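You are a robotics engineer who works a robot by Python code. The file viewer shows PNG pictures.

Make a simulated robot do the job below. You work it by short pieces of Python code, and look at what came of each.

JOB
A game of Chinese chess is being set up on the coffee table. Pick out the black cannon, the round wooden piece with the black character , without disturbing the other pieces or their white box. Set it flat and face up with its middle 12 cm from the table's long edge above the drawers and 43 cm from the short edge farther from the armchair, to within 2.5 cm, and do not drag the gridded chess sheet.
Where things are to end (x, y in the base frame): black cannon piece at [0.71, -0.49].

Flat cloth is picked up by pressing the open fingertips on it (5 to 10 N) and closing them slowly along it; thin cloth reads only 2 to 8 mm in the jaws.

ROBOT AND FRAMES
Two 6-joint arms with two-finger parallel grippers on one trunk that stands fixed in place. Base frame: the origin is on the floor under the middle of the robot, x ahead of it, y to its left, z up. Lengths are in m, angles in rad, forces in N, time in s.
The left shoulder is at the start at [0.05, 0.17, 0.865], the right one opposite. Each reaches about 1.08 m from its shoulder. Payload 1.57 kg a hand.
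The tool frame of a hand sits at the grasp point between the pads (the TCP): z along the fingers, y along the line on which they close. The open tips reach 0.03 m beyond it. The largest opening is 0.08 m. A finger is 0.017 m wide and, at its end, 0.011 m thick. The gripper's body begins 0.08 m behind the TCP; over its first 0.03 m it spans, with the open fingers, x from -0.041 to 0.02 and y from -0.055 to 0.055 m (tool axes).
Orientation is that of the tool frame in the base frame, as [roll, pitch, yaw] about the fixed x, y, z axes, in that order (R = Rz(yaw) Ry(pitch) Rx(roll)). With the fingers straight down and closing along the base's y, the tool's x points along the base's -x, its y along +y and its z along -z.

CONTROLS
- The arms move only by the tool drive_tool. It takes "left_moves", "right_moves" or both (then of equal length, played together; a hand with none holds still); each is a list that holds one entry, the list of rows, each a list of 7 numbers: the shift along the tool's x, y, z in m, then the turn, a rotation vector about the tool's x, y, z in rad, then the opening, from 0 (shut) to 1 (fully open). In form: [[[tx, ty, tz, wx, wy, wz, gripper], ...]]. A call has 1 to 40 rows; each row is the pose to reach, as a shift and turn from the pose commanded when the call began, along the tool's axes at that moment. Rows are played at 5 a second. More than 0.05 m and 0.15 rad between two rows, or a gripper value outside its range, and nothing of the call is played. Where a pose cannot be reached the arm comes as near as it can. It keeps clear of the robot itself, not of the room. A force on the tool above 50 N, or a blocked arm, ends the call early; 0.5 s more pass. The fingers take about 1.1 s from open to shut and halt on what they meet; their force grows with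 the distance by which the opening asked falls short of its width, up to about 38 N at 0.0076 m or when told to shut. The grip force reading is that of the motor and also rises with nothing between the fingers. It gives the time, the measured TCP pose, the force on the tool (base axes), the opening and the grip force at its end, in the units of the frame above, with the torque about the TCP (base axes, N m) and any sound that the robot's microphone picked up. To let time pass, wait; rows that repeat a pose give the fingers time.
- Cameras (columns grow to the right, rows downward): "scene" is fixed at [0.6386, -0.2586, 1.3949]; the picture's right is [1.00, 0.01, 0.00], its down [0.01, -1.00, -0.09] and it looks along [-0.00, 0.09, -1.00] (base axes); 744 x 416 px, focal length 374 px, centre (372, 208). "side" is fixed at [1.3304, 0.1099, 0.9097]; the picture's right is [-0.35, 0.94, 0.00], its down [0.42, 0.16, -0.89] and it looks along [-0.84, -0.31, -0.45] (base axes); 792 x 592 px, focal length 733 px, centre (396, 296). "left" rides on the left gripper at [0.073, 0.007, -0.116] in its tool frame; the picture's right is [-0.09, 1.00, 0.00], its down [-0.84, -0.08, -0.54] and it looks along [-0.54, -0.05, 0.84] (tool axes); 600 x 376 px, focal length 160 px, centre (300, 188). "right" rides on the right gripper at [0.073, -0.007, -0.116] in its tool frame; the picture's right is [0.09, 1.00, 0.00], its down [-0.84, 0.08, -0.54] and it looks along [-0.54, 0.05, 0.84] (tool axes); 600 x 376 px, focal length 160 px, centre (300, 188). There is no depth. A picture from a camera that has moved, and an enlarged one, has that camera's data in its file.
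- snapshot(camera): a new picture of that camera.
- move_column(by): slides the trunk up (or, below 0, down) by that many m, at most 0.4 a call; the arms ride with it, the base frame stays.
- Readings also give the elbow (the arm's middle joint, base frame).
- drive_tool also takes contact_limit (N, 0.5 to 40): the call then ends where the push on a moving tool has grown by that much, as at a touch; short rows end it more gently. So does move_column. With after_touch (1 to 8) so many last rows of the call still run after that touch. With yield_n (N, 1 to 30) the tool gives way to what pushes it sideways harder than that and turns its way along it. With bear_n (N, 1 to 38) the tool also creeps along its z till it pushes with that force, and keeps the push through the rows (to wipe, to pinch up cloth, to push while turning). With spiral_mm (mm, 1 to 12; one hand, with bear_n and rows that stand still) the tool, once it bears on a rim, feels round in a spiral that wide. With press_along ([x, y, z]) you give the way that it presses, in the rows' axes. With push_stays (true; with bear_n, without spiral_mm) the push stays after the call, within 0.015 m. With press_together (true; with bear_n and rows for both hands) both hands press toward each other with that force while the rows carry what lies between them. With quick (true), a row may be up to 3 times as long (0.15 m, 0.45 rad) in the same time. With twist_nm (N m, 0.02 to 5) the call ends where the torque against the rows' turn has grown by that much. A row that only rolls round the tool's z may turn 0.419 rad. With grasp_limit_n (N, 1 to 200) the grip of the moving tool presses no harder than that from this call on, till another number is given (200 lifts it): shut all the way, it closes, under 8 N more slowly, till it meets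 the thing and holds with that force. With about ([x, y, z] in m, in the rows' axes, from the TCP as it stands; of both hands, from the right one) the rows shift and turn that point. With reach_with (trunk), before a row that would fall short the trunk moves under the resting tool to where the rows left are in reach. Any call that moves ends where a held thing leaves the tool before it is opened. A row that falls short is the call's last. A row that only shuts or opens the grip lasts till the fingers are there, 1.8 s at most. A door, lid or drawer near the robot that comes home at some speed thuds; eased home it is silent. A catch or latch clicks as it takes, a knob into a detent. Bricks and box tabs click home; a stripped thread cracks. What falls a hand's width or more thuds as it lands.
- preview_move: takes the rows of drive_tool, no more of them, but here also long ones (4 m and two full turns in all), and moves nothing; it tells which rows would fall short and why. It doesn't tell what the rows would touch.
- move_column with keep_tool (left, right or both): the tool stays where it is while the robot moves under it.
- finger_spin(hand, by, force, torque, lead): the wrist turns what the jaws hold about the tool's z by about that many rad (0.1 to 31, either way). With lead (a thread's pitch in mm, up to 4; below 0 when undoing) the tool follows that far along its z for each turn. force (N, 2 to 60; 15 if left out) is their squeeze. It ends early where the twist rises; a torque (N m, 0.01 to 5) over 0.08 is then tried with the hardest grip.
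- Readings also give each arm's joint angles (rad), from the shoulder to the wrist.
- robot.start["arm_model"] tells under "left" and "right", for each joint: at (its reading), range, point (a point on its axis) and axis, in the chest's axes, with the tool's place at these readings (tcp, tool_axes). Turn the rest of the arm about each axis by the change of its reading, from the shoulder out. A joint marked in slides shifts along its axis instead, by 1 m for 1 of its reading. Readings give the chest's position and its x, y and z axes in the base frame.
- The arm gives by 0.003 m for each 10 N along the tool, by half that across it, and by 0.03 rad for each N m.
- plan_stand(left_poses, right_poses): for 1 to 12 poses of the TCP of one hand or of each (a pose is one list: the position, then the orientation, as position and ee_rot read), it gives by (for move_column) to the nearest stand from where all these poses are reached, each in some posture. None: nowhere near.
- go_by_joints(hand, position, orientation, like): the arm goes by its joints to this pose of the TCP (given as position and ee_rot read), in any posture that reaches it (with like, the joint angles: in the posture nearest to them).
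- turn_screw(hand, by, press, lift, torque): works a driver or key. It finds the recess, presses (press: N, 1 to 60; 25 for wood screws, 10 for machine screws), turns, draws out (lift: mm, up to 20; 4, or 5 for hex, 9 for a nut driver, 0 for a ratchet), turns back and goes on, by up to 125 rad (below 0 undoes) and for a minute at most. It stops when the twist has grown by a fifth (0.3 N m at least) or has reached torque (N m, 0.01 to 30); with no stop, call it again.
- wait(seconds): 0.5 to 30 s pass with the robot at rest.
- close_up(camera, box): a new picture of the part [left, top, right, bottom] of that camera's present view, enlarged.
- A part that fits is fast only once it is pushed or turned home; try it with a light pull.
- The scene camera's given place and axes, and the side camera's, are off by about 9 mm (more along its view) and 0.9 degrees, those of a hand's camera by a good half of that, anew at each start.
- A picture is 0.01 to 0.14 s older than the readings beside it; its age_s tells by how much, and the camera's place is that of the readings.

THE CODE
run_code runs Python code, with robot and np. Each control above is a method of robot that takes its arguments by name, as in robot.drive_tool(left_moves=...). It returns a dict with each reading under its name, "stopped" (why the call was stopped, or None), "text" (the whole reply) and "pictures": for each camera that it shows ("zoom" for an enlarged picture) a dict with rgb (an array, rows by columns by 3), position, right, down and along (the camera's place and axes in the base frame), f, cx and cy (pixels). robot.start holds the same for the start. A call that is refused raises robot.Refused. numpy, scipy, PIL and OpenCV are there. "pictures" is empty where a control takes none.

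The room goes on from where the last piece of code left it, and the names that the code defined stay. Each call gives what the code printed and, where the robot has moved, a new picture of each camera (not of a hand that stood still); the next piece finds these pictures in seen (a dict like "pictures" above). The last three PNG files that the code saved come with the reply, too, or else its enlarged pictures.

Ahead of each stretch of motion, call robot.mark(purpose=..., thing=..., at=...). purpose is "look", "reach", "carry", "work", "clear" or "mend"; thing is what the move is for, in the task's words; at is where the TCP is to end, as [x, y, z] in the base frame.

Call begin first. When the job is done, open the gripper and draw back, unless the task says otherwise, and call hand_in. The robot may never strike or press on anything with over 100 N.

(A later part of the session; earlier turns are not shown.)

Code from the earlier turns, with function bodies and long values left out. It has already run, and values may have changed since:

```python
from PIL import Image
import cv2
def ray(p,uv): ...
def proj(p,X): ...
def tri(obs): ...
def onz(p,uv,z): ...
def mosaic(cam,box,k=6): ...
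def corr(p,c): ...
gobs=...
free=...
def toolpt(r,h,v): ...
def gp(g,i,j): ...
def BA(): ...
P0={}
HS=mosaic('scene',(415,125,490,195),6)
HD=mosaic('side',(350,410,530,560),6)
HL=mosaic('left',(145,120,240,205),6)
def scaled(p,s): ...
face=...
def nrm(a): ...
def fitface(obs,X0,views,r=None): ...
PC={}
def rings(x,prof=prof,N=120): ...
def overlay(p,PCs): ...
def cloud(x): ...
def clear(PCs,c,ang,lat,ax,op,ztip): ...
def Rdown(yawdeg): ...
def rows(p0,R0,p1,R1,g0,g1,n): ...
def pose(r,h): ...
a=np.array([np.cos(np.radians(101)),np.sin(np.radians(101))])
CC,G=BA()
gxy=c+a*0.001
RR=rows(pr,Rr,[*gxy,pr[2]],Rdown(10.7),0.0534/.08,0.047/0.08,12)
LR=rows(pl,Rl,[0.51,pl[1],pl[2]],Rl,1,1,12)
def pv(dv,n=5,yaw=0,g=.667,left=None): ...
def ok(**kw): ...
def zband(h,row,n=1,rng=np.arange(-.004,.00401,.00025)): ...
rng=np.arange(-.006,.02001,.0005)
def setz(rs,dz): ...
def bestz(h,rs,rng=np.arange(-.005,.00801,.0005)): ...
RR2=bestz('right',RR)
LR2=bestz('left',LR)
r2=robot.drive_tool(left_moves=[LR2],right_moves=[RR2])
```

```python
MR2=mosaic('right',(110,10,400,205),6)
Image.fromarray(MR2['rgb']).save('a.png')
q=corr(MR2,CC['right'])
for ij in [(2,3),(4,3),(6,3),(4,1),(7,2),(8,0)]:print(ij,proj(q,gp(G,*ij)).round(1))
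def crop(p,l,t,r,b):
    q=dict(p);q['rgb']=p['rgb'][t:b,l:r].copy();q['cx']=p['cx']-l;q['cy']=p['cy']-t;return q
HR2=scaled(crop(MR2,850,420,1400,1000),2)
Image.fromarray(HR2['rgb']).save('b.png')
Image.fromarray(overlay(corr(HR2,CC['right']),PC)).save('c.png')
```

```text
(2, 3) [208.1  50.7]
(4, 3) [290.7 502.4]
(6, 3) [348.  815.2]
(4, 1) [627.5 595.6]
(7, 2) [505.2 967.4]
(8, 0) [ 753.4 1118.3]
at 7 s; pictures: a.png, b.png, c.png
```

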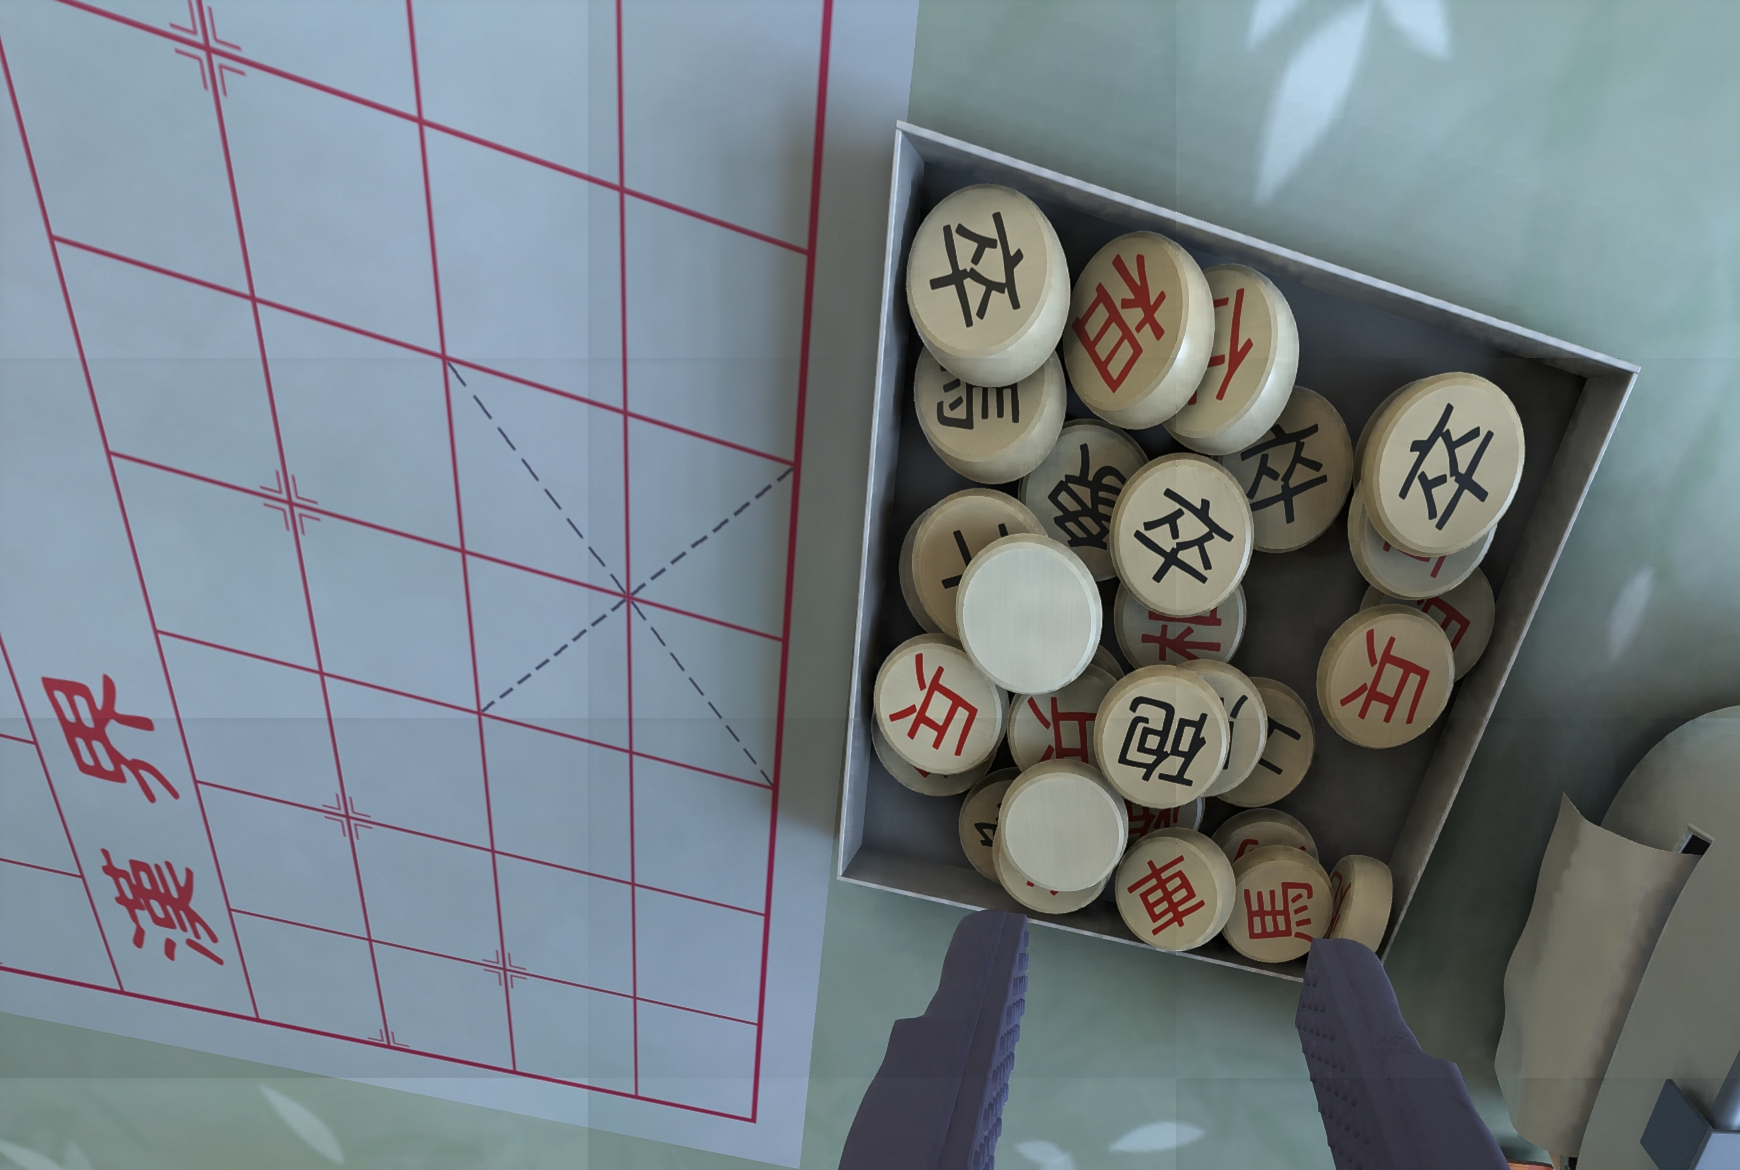

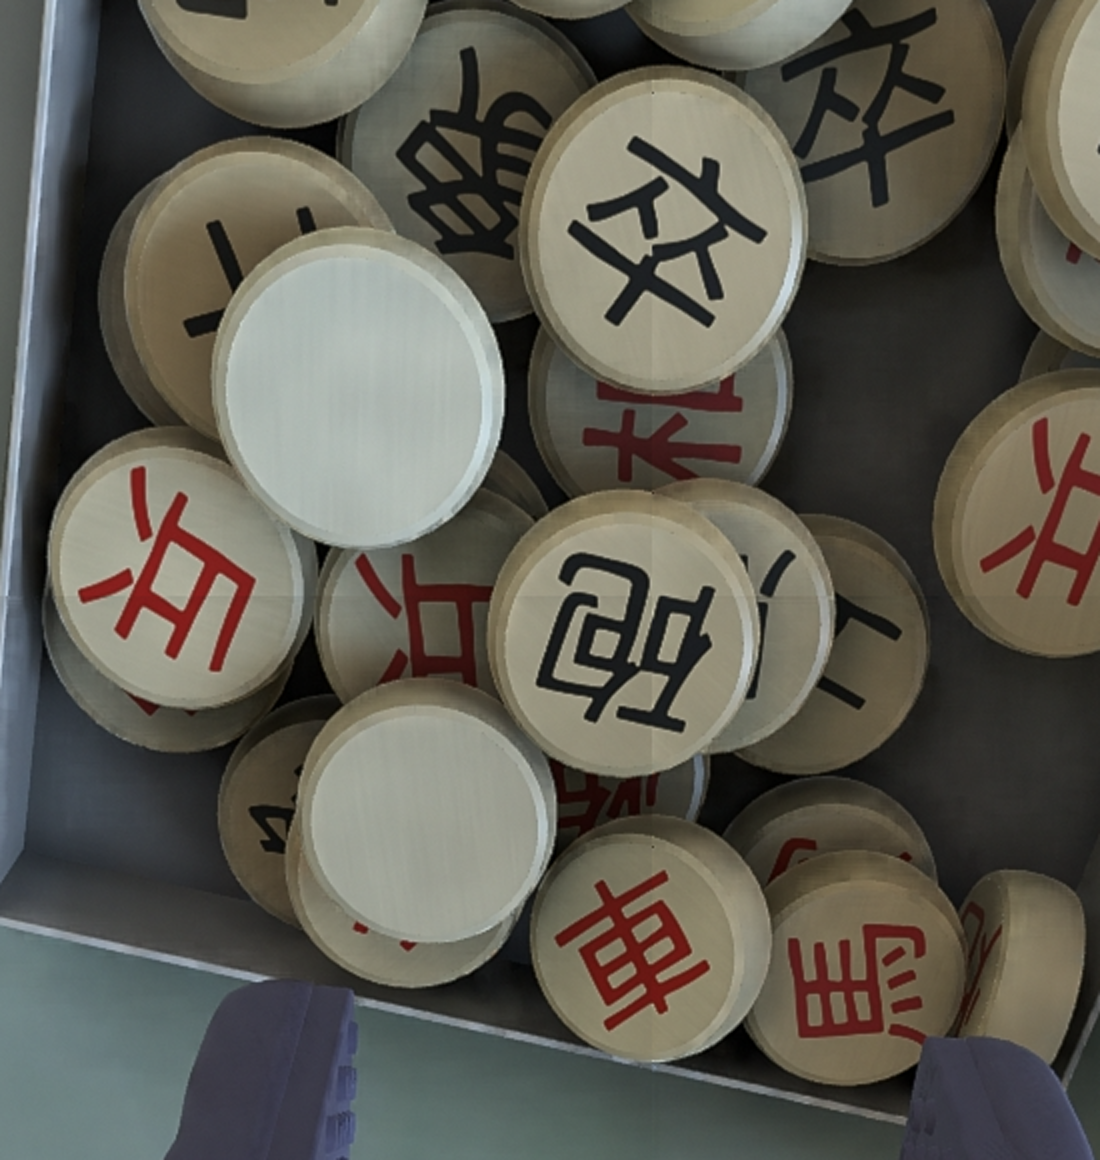

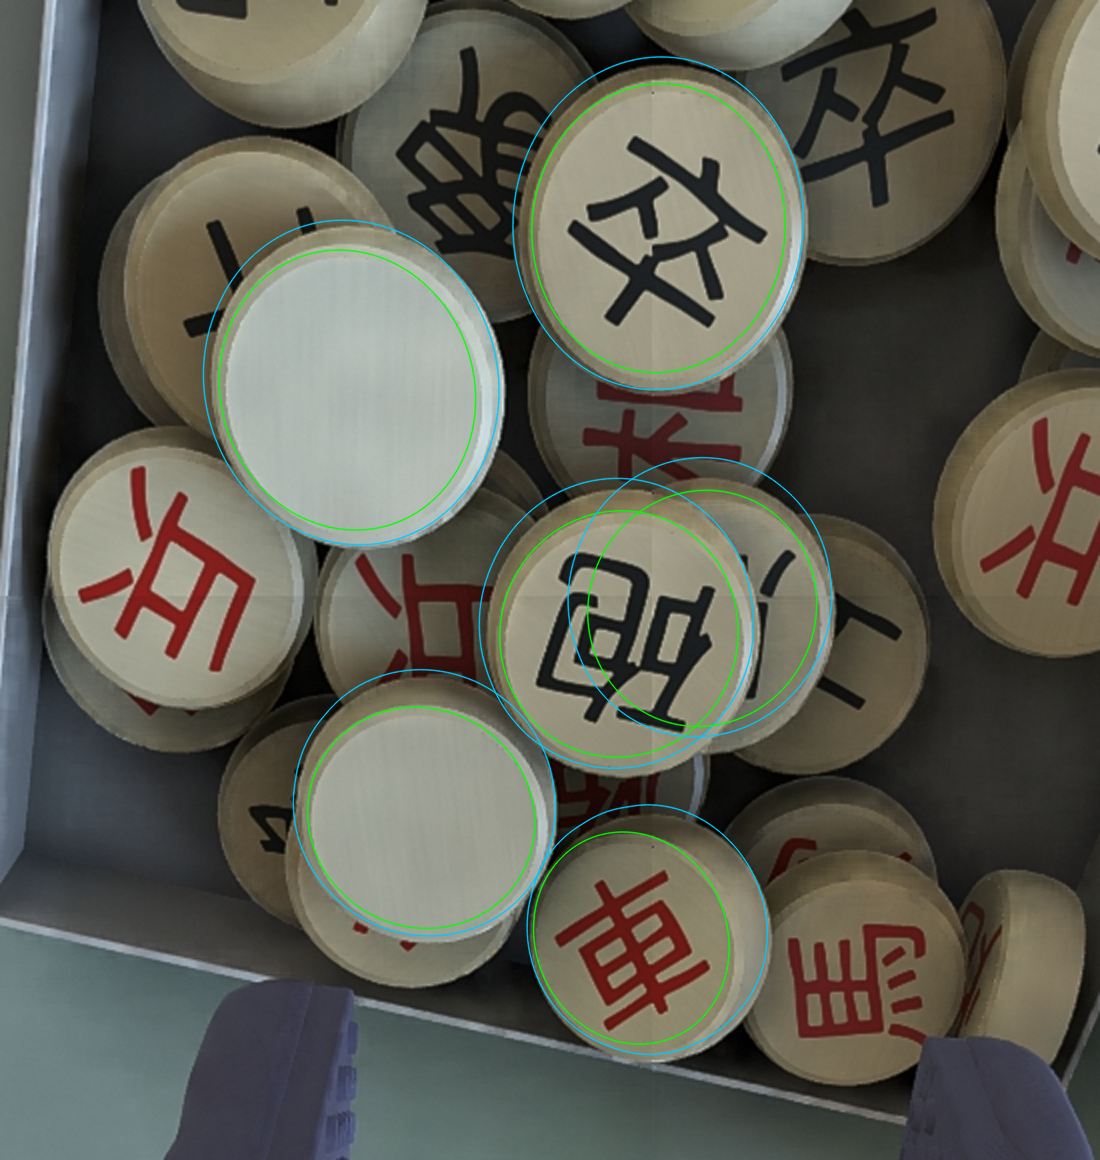

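```python
gobs.append(('right',MR2,{(2,3):(208,48),(4,3):(290,502),(6,3):(347,816),(4,1):(628,597),(7,2):(504,969),(8,0):(754,1120)}))
free[0].append(('right',MR2,(1640,368)));free[2].append(('right',MR2,(838,879)));free[3].append(('right',MR2,(897,121)))
CC,G=BA()
V=[corr(scaled(HS,2),CC['scene']),corr(HD,CC['side']),corr(scaled(HL,2),CC['left']),corr(HR2,CC['right'])]
face['cannon'].append([(506,642),(745,640),(626,517),(622,765)])
face['blank1'].append([(226,385),(481,397),(345,254),(360,533)])
face['blank2'].append([(311,815),(538,822),(420,704),(428,931)])
face['zu'].append([(536,235),(789,225),(665,85),(655,378)])
face['ju'].append([(537,935),(733,945),(625,836),(642,1051)])
for k in face:
    if k=='under':continue
    x,er=fitface(face[k],P0[k],V);PC[k]=x;print(k,x.round(4),round(er,2))
r3=robot.move_column(by=-0.127);print(r3['text'])
```

```text
scene grid rms 0.43
side grid rms 0.5
left grid rms 0.85
right grid rms 0.81
right grid rms 0.59
right grid rms 0.82
free [0.7201 0.0599 0.4612] [[-0.0, -0.2], [1.1, -0.2], [0.9, 0.8], [2.9, 1.3], [-3.1, -1.8]]
free [0.9073 0.0664 0.4614] [[-0.2, -0.4], [-0.2, 0.0]]
free [ 0.9148 -0.1208  0.461 ] [[0.4, -0.6], [0.5, 0.9], [-0.9, 0.8], [0.7, 0.9], [-0.5, -1.4]]
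free [ 0.7269 -0.1279  0.4609] [[1.6, -0.1], [-0.9, -1.5], [1.3, -1.4], [1.7, -0.4], [-1.4, 0.3]]
known mm side [0.5 0.1]
known mm side [ 0.  -0.5]
known mm side [-0.2 -0. ]
known mm side [-0.3  0. ]
known mm side [0.1 0.1]
known mm side [-0.3 -0.2]
known mm right [ 0.1 -0.3]
known mm right [-0.2  0.2]
known mm right [-0.2 -0.1]
known mm right [-0.6  0.3]
known mm left [-0.6 -0.3]
known mm side [0.5 0.3]
known mm side [0.4 0.4]
known mm side [0.3 0.1]
known mm right [0.3 0.2]
known mm right [-0.2  0.2]
grid [ 0.6559 -0.1543  0.4306  0.0119  0.0492  0.0479] [0.0003 0.0003 0.0004 0.0007 0.     0.    ]
scene [-0.0049  0.0005  0.0098  0.0111 -0.0024  0.0256]
side [-0.0027 -0.0001 -0.0054 -0.0086  0.0038 -0.0008]
left [-0.0002 -0.0087  0.0066  0.001   0.0056 -0.002 ]
right [-0.0053 -0.0008 -0.0031 -0.0063  0.0035  0.0003]
cannon [ 0.8393 -0.0315  0.4754 -0.0365  0.0236  0.0177] 0.45
blank1 [ 0.8181 -0.0766  0.4758 -0.0046 -0.0032  0.0175] 0.3
blank2 [ 0.8737 -0.0532  0.4759  0.0009 -0.0278  0.0177] 0.47
zu [ 0.7888 -0.0406  0.461   0.0009 -0.0307  0.0177] 0.42
ju [ 0.8871 -0.0155  0.4681 -0.0348 -0.5115  0.0174] 0.4
time_s: 9.5
left_position: [0.5109, 0.1696, 0.5167]
left_ee_rot: [3.142, -0.002, -3.14]
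left_ft_force: [0.5, -0.8, 0.1]
left_wrist_torque: [0.0, -0.01, 0.01]
left_finger_gap: 0.08
left_gripper_force: 0.1
left_joint angles: [0.0, 0.0, 0.019, 0.042, 0.0, -1.571, 0.0]
left_elbow: [0.4116, 0.1721, 0.7377]
right_position: [0.8429, -0.0355, 0.517]
right_ee_rot: [3.138, 0.004, -2.956]
right_ft_force: [-0.5, -0.5, 0.1]
right_wrist_torque: [-0.01, -0.02, 0.01]
right_finger_gap: 0.0469
right_gripper_force: 0.0
right_joint angles: [-0.169, 0.0, 0.201, 0.201, 0.003, -1.567, -0.017]
right_elbow: [0.7449, -0.0493, 0.7354]
trunk travel left (down, up): [-0.243, 0.727]
chest position: [0.0011, -0.0002, 0.7381]
chest axes: [[1.0, 0.0, -0.0006], [0.0, 1.0, -0.0002], [0.0006, 0.0002, 1.0]]
at 10 s; pictures: scene, right, left, side
```

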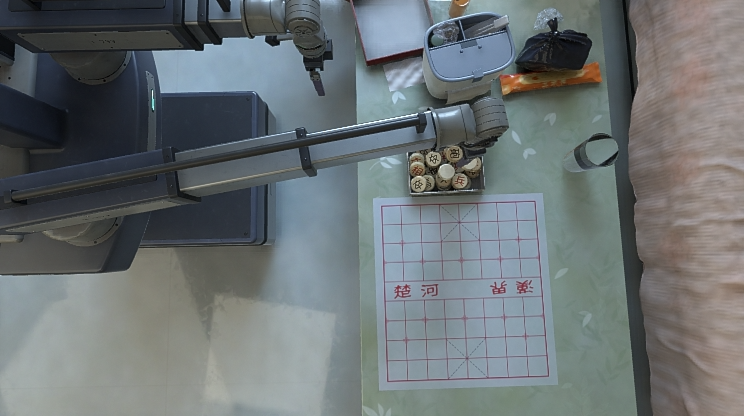

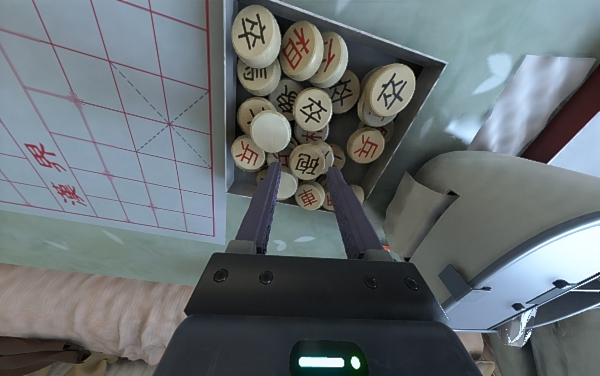

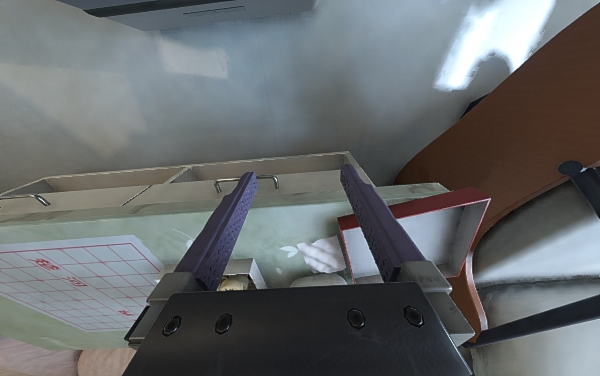

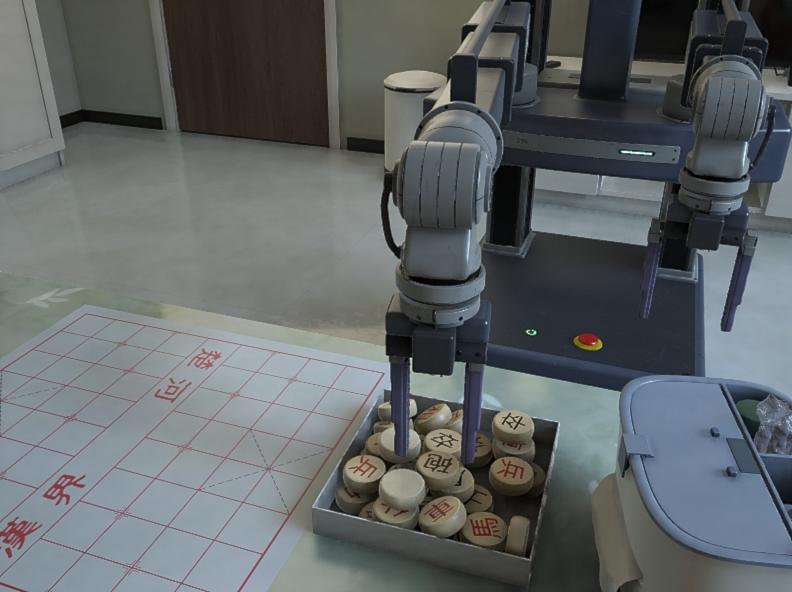

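```python
def fingers(r,dz=0):
    o=[];g=r['right_finger_gap']/2
    for s in(-1,1):
        o.append(np.array([toolpt(r,'right',[x,s*y,.03])+[0,0,dz] for x,y in((-.0085,g),(.0085,g),(.0085,g+.011),(-.0085,g+.011))]))
    return o
def ov2(p,r,keys=('cannon','blank1','blank2')):
    im=overlay(p,{k:PC[k] for k in keys})
    for f in fingers(r):cv2.polylines(im,[(proj(p,f)*16).astype(np.int32)],True,(255,60,60),1,cv2.LINE_AA,4)
    return im
HR3=scaled(mosaic('right',(215,110,365,235),6),1.5)
HD3=mosaic('side',(350,390,530,530),6)
HS3=scaled(mosaic('scene',(425,130,490,190),6),2.5)
for n,p,cam in zip('abc',(HR3,HD3,HS3),('right','side','scene')):Image.fromarray(ov2(corr(p,CC[cam]),r3)).save(n+'.png')
```

```text
at 10 s; pictures: a.png, b.png, c.png
```

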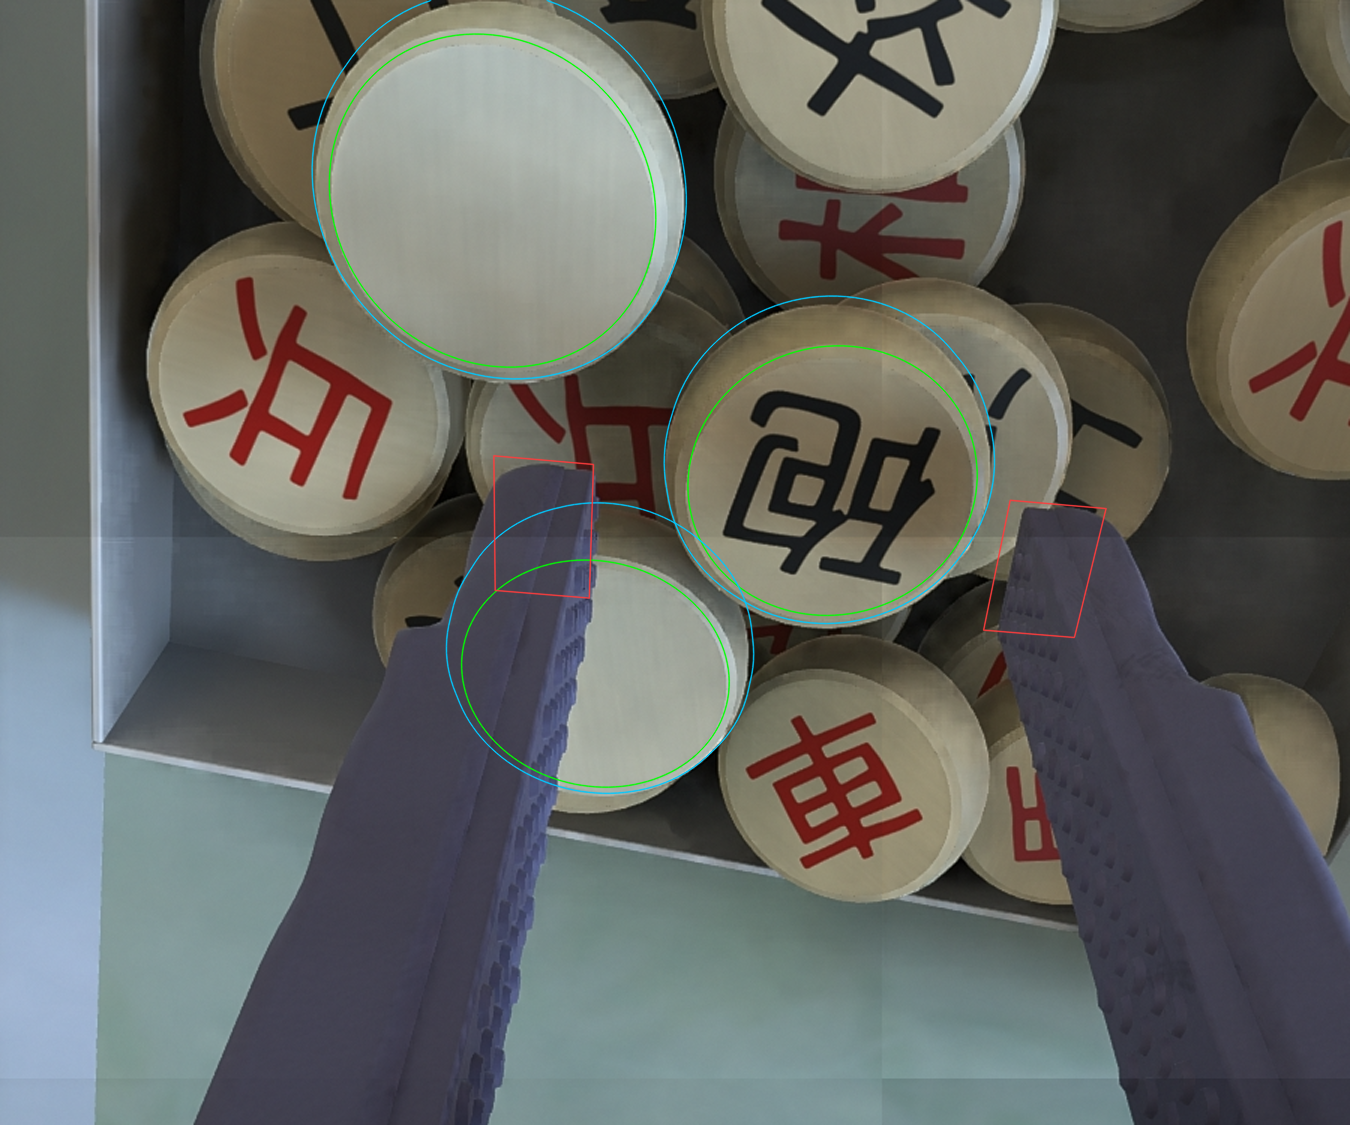

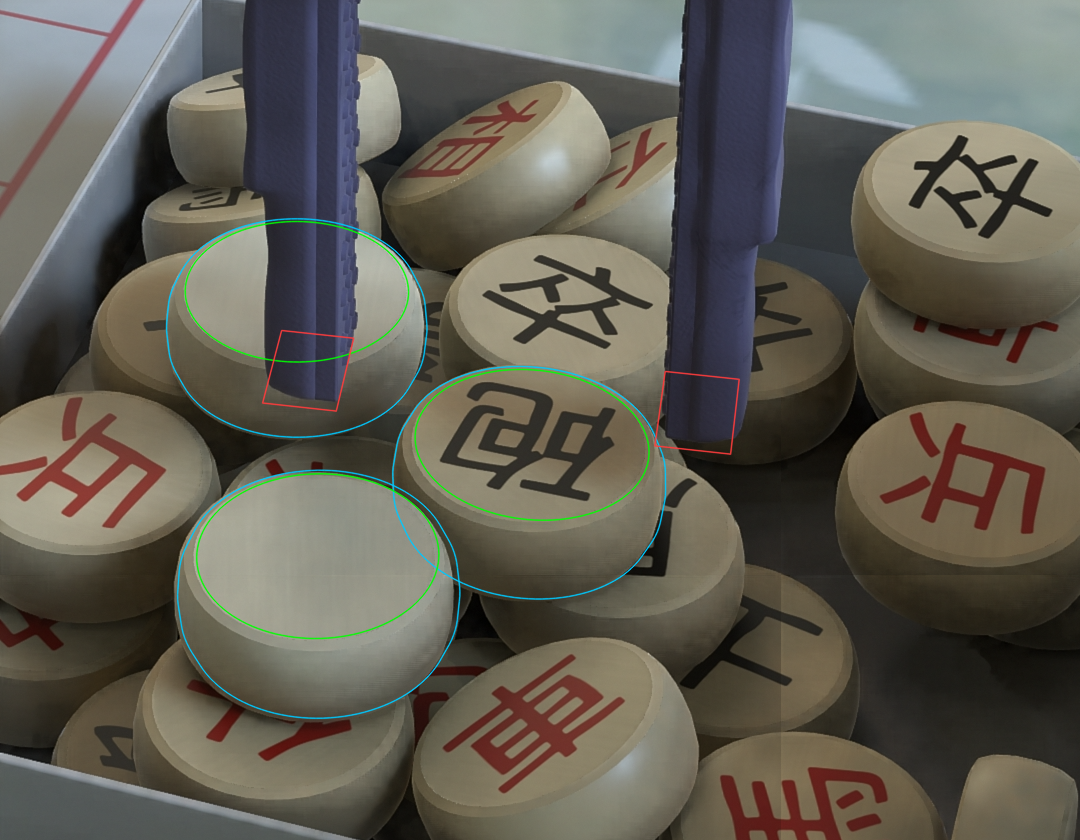

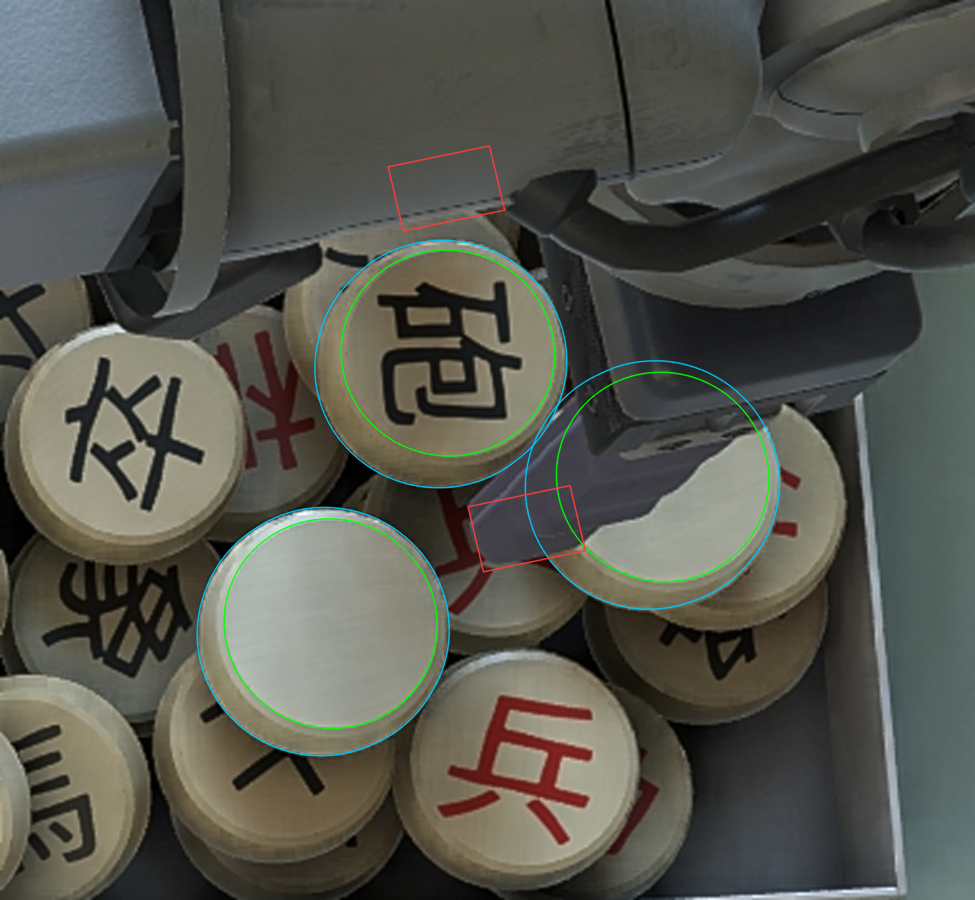

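```python
CL={k:cloud(x) for k,x in PC.items()};c=PC['cannon'][:2];gxy=c+a*0.001
print({k:round(float(v)*1e3,1) for k,v in clear(CL,c,np.radians(100.6),0,.001,.047,0.465).items()})
pr,Rr=pose(r3,'right');pr=pr+[0,.0006,0]
RR=rows(pr,Rr,[*gxy,pr[2]],Rr,.047/.08,.047/.08,4)
RR=bestz('right',RR);print(np.round(RR[-1],4))
r4=robot.drive_tool(right_moves=[RR]);print(r4['text'],gxy)
def look3(r):
    HR=scaled(mosaic('right',(215,110,365,235),6),1.5)
    HD_=mosaic('side',(350,390,530,530),6)
    HS_=scaled(mosaic('scene',(425,130,490,190),6),2.5)
    for n,p,cam in zip('abc',(HR,HD_,HS_),('right','side','scene')):Image.fromarray(ov2(corr(p,CC[cam]),r)).save(n+'.png')
    return HR,HD_,HS_
L4=look3(r4)
```

```text
{'cannon': 2.2, 'blank1': 1.7, 'blank2': 1.3, 'zu': 29.8, 'ju': 24.6, 'under': 4.5}
right band [-0.002  -0.0015 -0.001  -0.0005 -0.      0.0005  0.001   0.0015  0.002
  0.0025]
[2.900e-03 5.000e-03 2.000e-04 0.000e+00 0.000e+00 0.000e+00 5.875e-01]
time_s: 10.6
left_position: [0.5109, 0.1696, 0.5167]
left_ee_rot: [3.142, -0.002, -3.14]
left_ft_force: [-0.2, -0.9, -0.3]
left_wrist_torque: [-0.01, -0.02, -0.02]
left_finger_gap: 0.08
left_gripper_force: 0.1
left_joint angles: [0.0, 0.0, 0.019, 0.042, 0.0, -1.571, 0.0]
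left_elbow: [0.4116, 0.1721, 0.7377]
right_position: [0.8372, -0.0309, 0.518]
right_ee_rot: [3.138, 0.004, -2.956]
right_ft_force: [-0.5, 0.9, -0.8]
right_wrist_torque: [-0.03, 0.0, 0.03]
right_finger_gap: 0.0469
right_gripper_force: 0.0
right_joint angles: [-0.175, 0.0, 0.199, 0.199, 0.003, -1.567, -0.01]
right_elbow: [0.7367, -0.0459, 0.739]
right joints allow a turn about the tool's z of: [2.967, -2.967]
trunk travel left (down, up): [-0.243, 0.727]
chest position: [0.001, -0.0001, 0.738]
chest axes: [[1.0, 0.0, -0.0006], [0.0, 1.0, -0.0002], [0.0006, 0.0002, 1.0]] [ 0.83914604 -0.0304965 ]
at 11 s; pictures: scene, right, side, a.png, b.png, c.png
```

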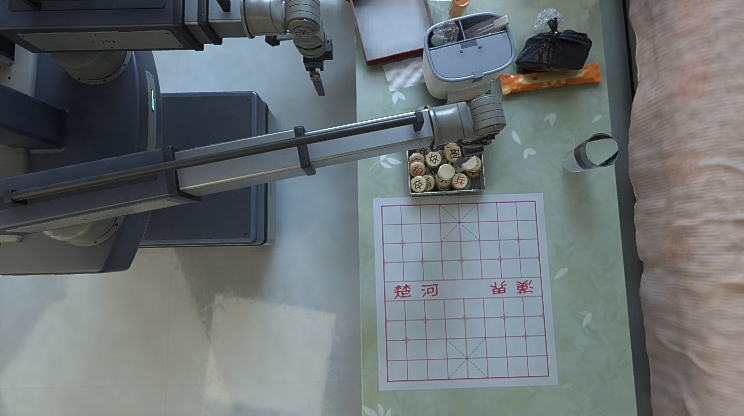

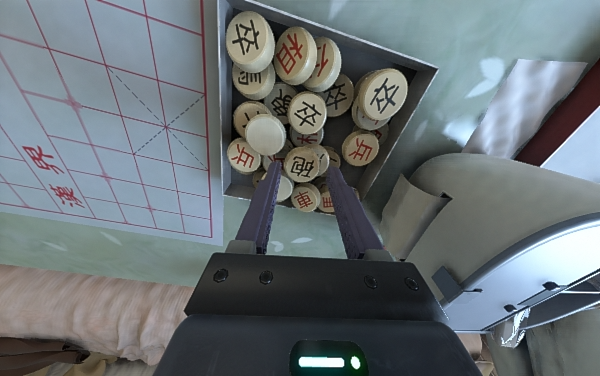

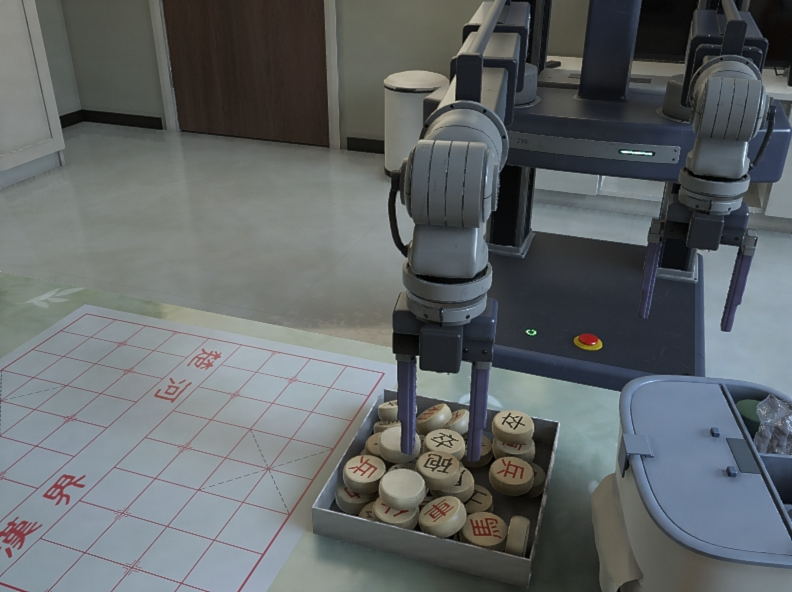

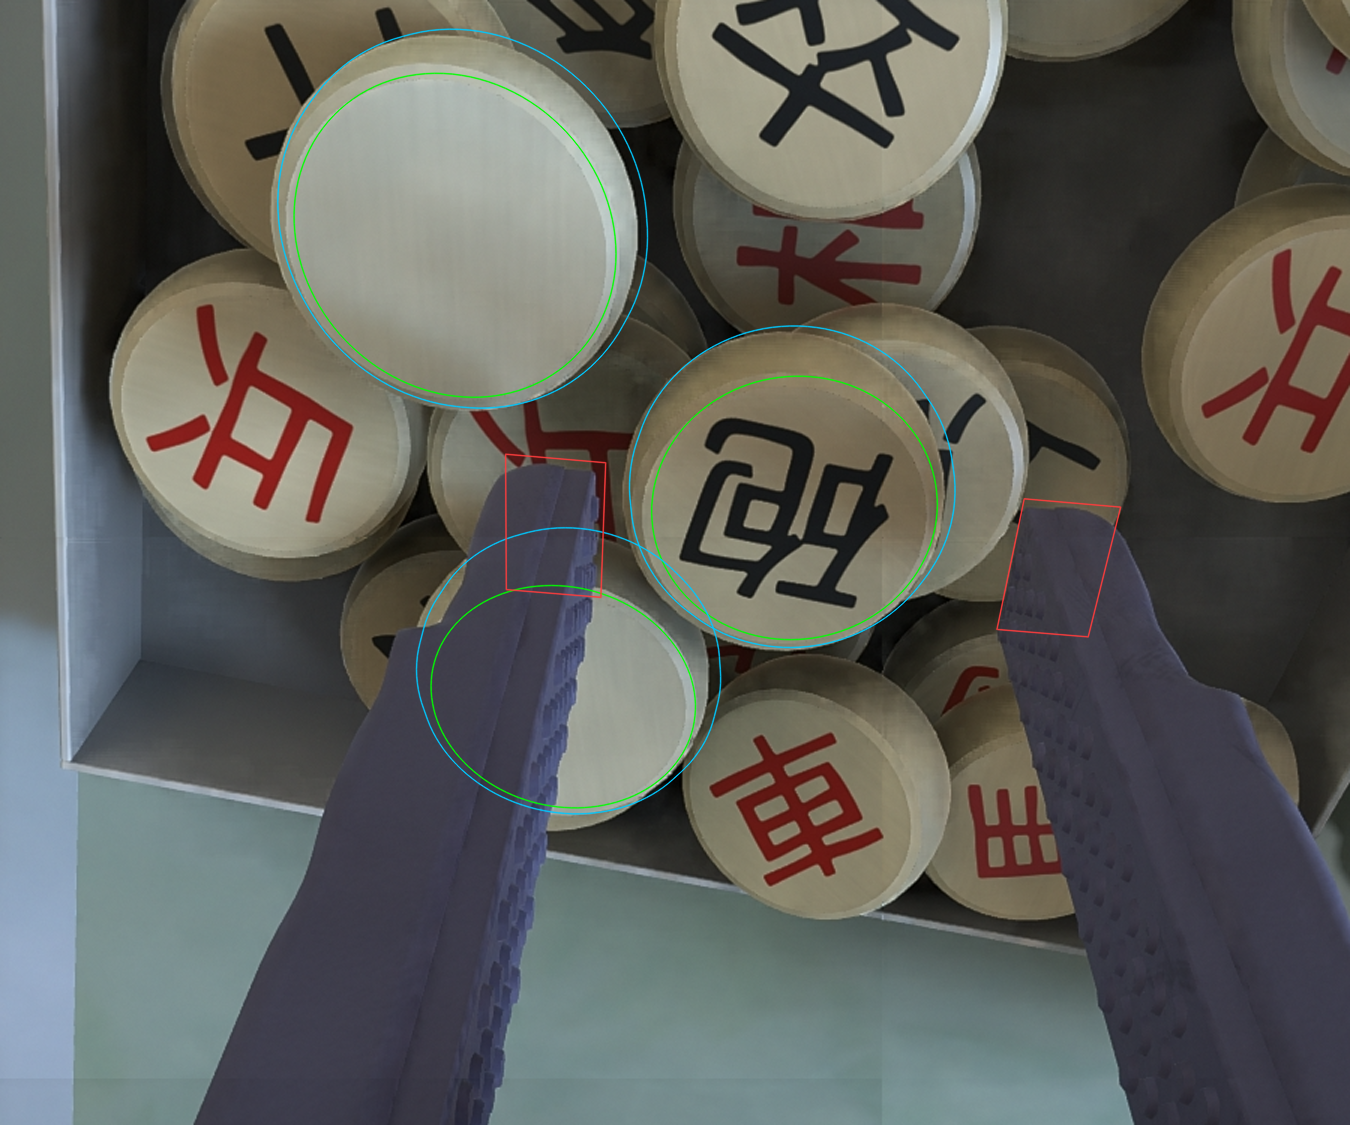

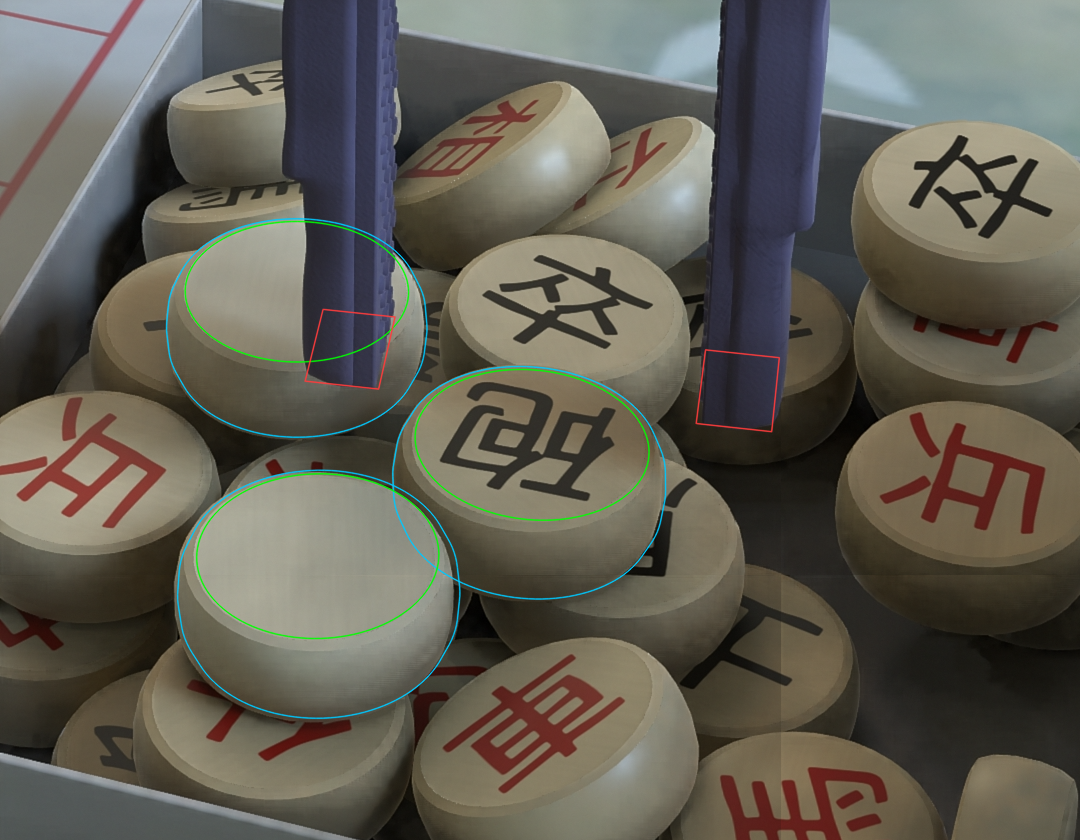

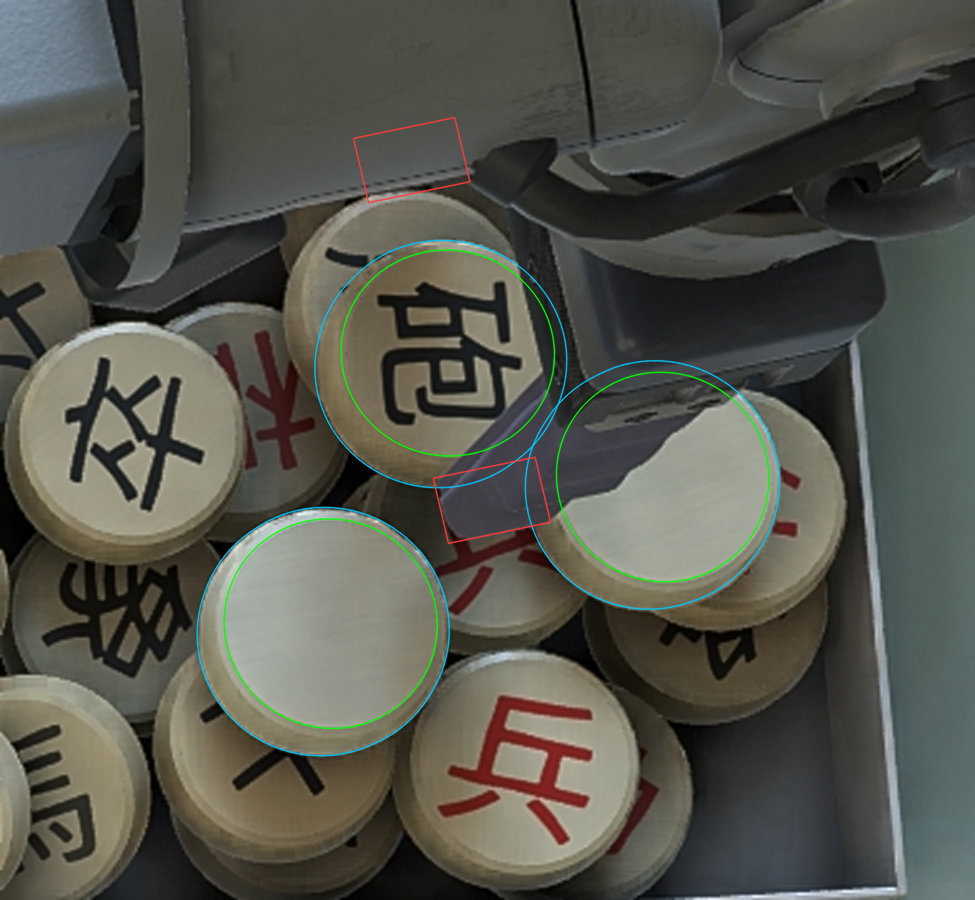

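```python
r5=robot.move_column(by=-0.011,contact_limit=3);print(r5['text'])
L5=look3(r5)
for n,p in zip('abc',L5):Image.fromarray(p['rgb']).save(n+'_raw.png')
for n,p,cam in zip('abc',L5,('right','side','scene')):Image.fromarray(ov2(corr(p,CC[cam]),r5)).save(n+'.png')
```

```text
time_s: 12.1
left_position: [0.5112, 0.1707, 0.5059]
left_ee_rot: [3.142, -0.002, -3.14]
left_ft_force: [-0.5, 0.1, 0.7]
left_wrist_torque: [-0.02, 0.01, -0.02]
left_finger_gap: 0.08
left_gripper_force: 0.0
left_joint angles: [0.0, 0.0, 0.019, 0.042, 0.0, -1.571, 0.0]
left_elbow: [0.4136, 0.1689, 0.7291]
right_position: [0.8376, -0.0297, 0.507]
right_ee_rot: [3.138, 0.004, -2.956]
right_ft_force: [0.4, -0.1, 0.6]
right_wrist_torque: [0.03, 0.01, 0.0]
right_finger_gap: 0.0469
right_gripper_force: 0.1
right_joint angles: [-0.175, 0.0, 0.199, 0.199, 0.003, -1.567, -0.01]
right_elbow: [0.7369, -0.0485, 0.7267]
trunk travel left (down, up): [-0.232, 0.738]
chest position: [0.0006, 0.0002, 0.7255]
chest axes: [[1.0, 0.0, -0.0007], [0.0, 1.0, -0.0002], [0.0007, 0.0002, 1.0]]
at 12 s; pictures: scene, right, left, side, a.png, b.png, c.png
```

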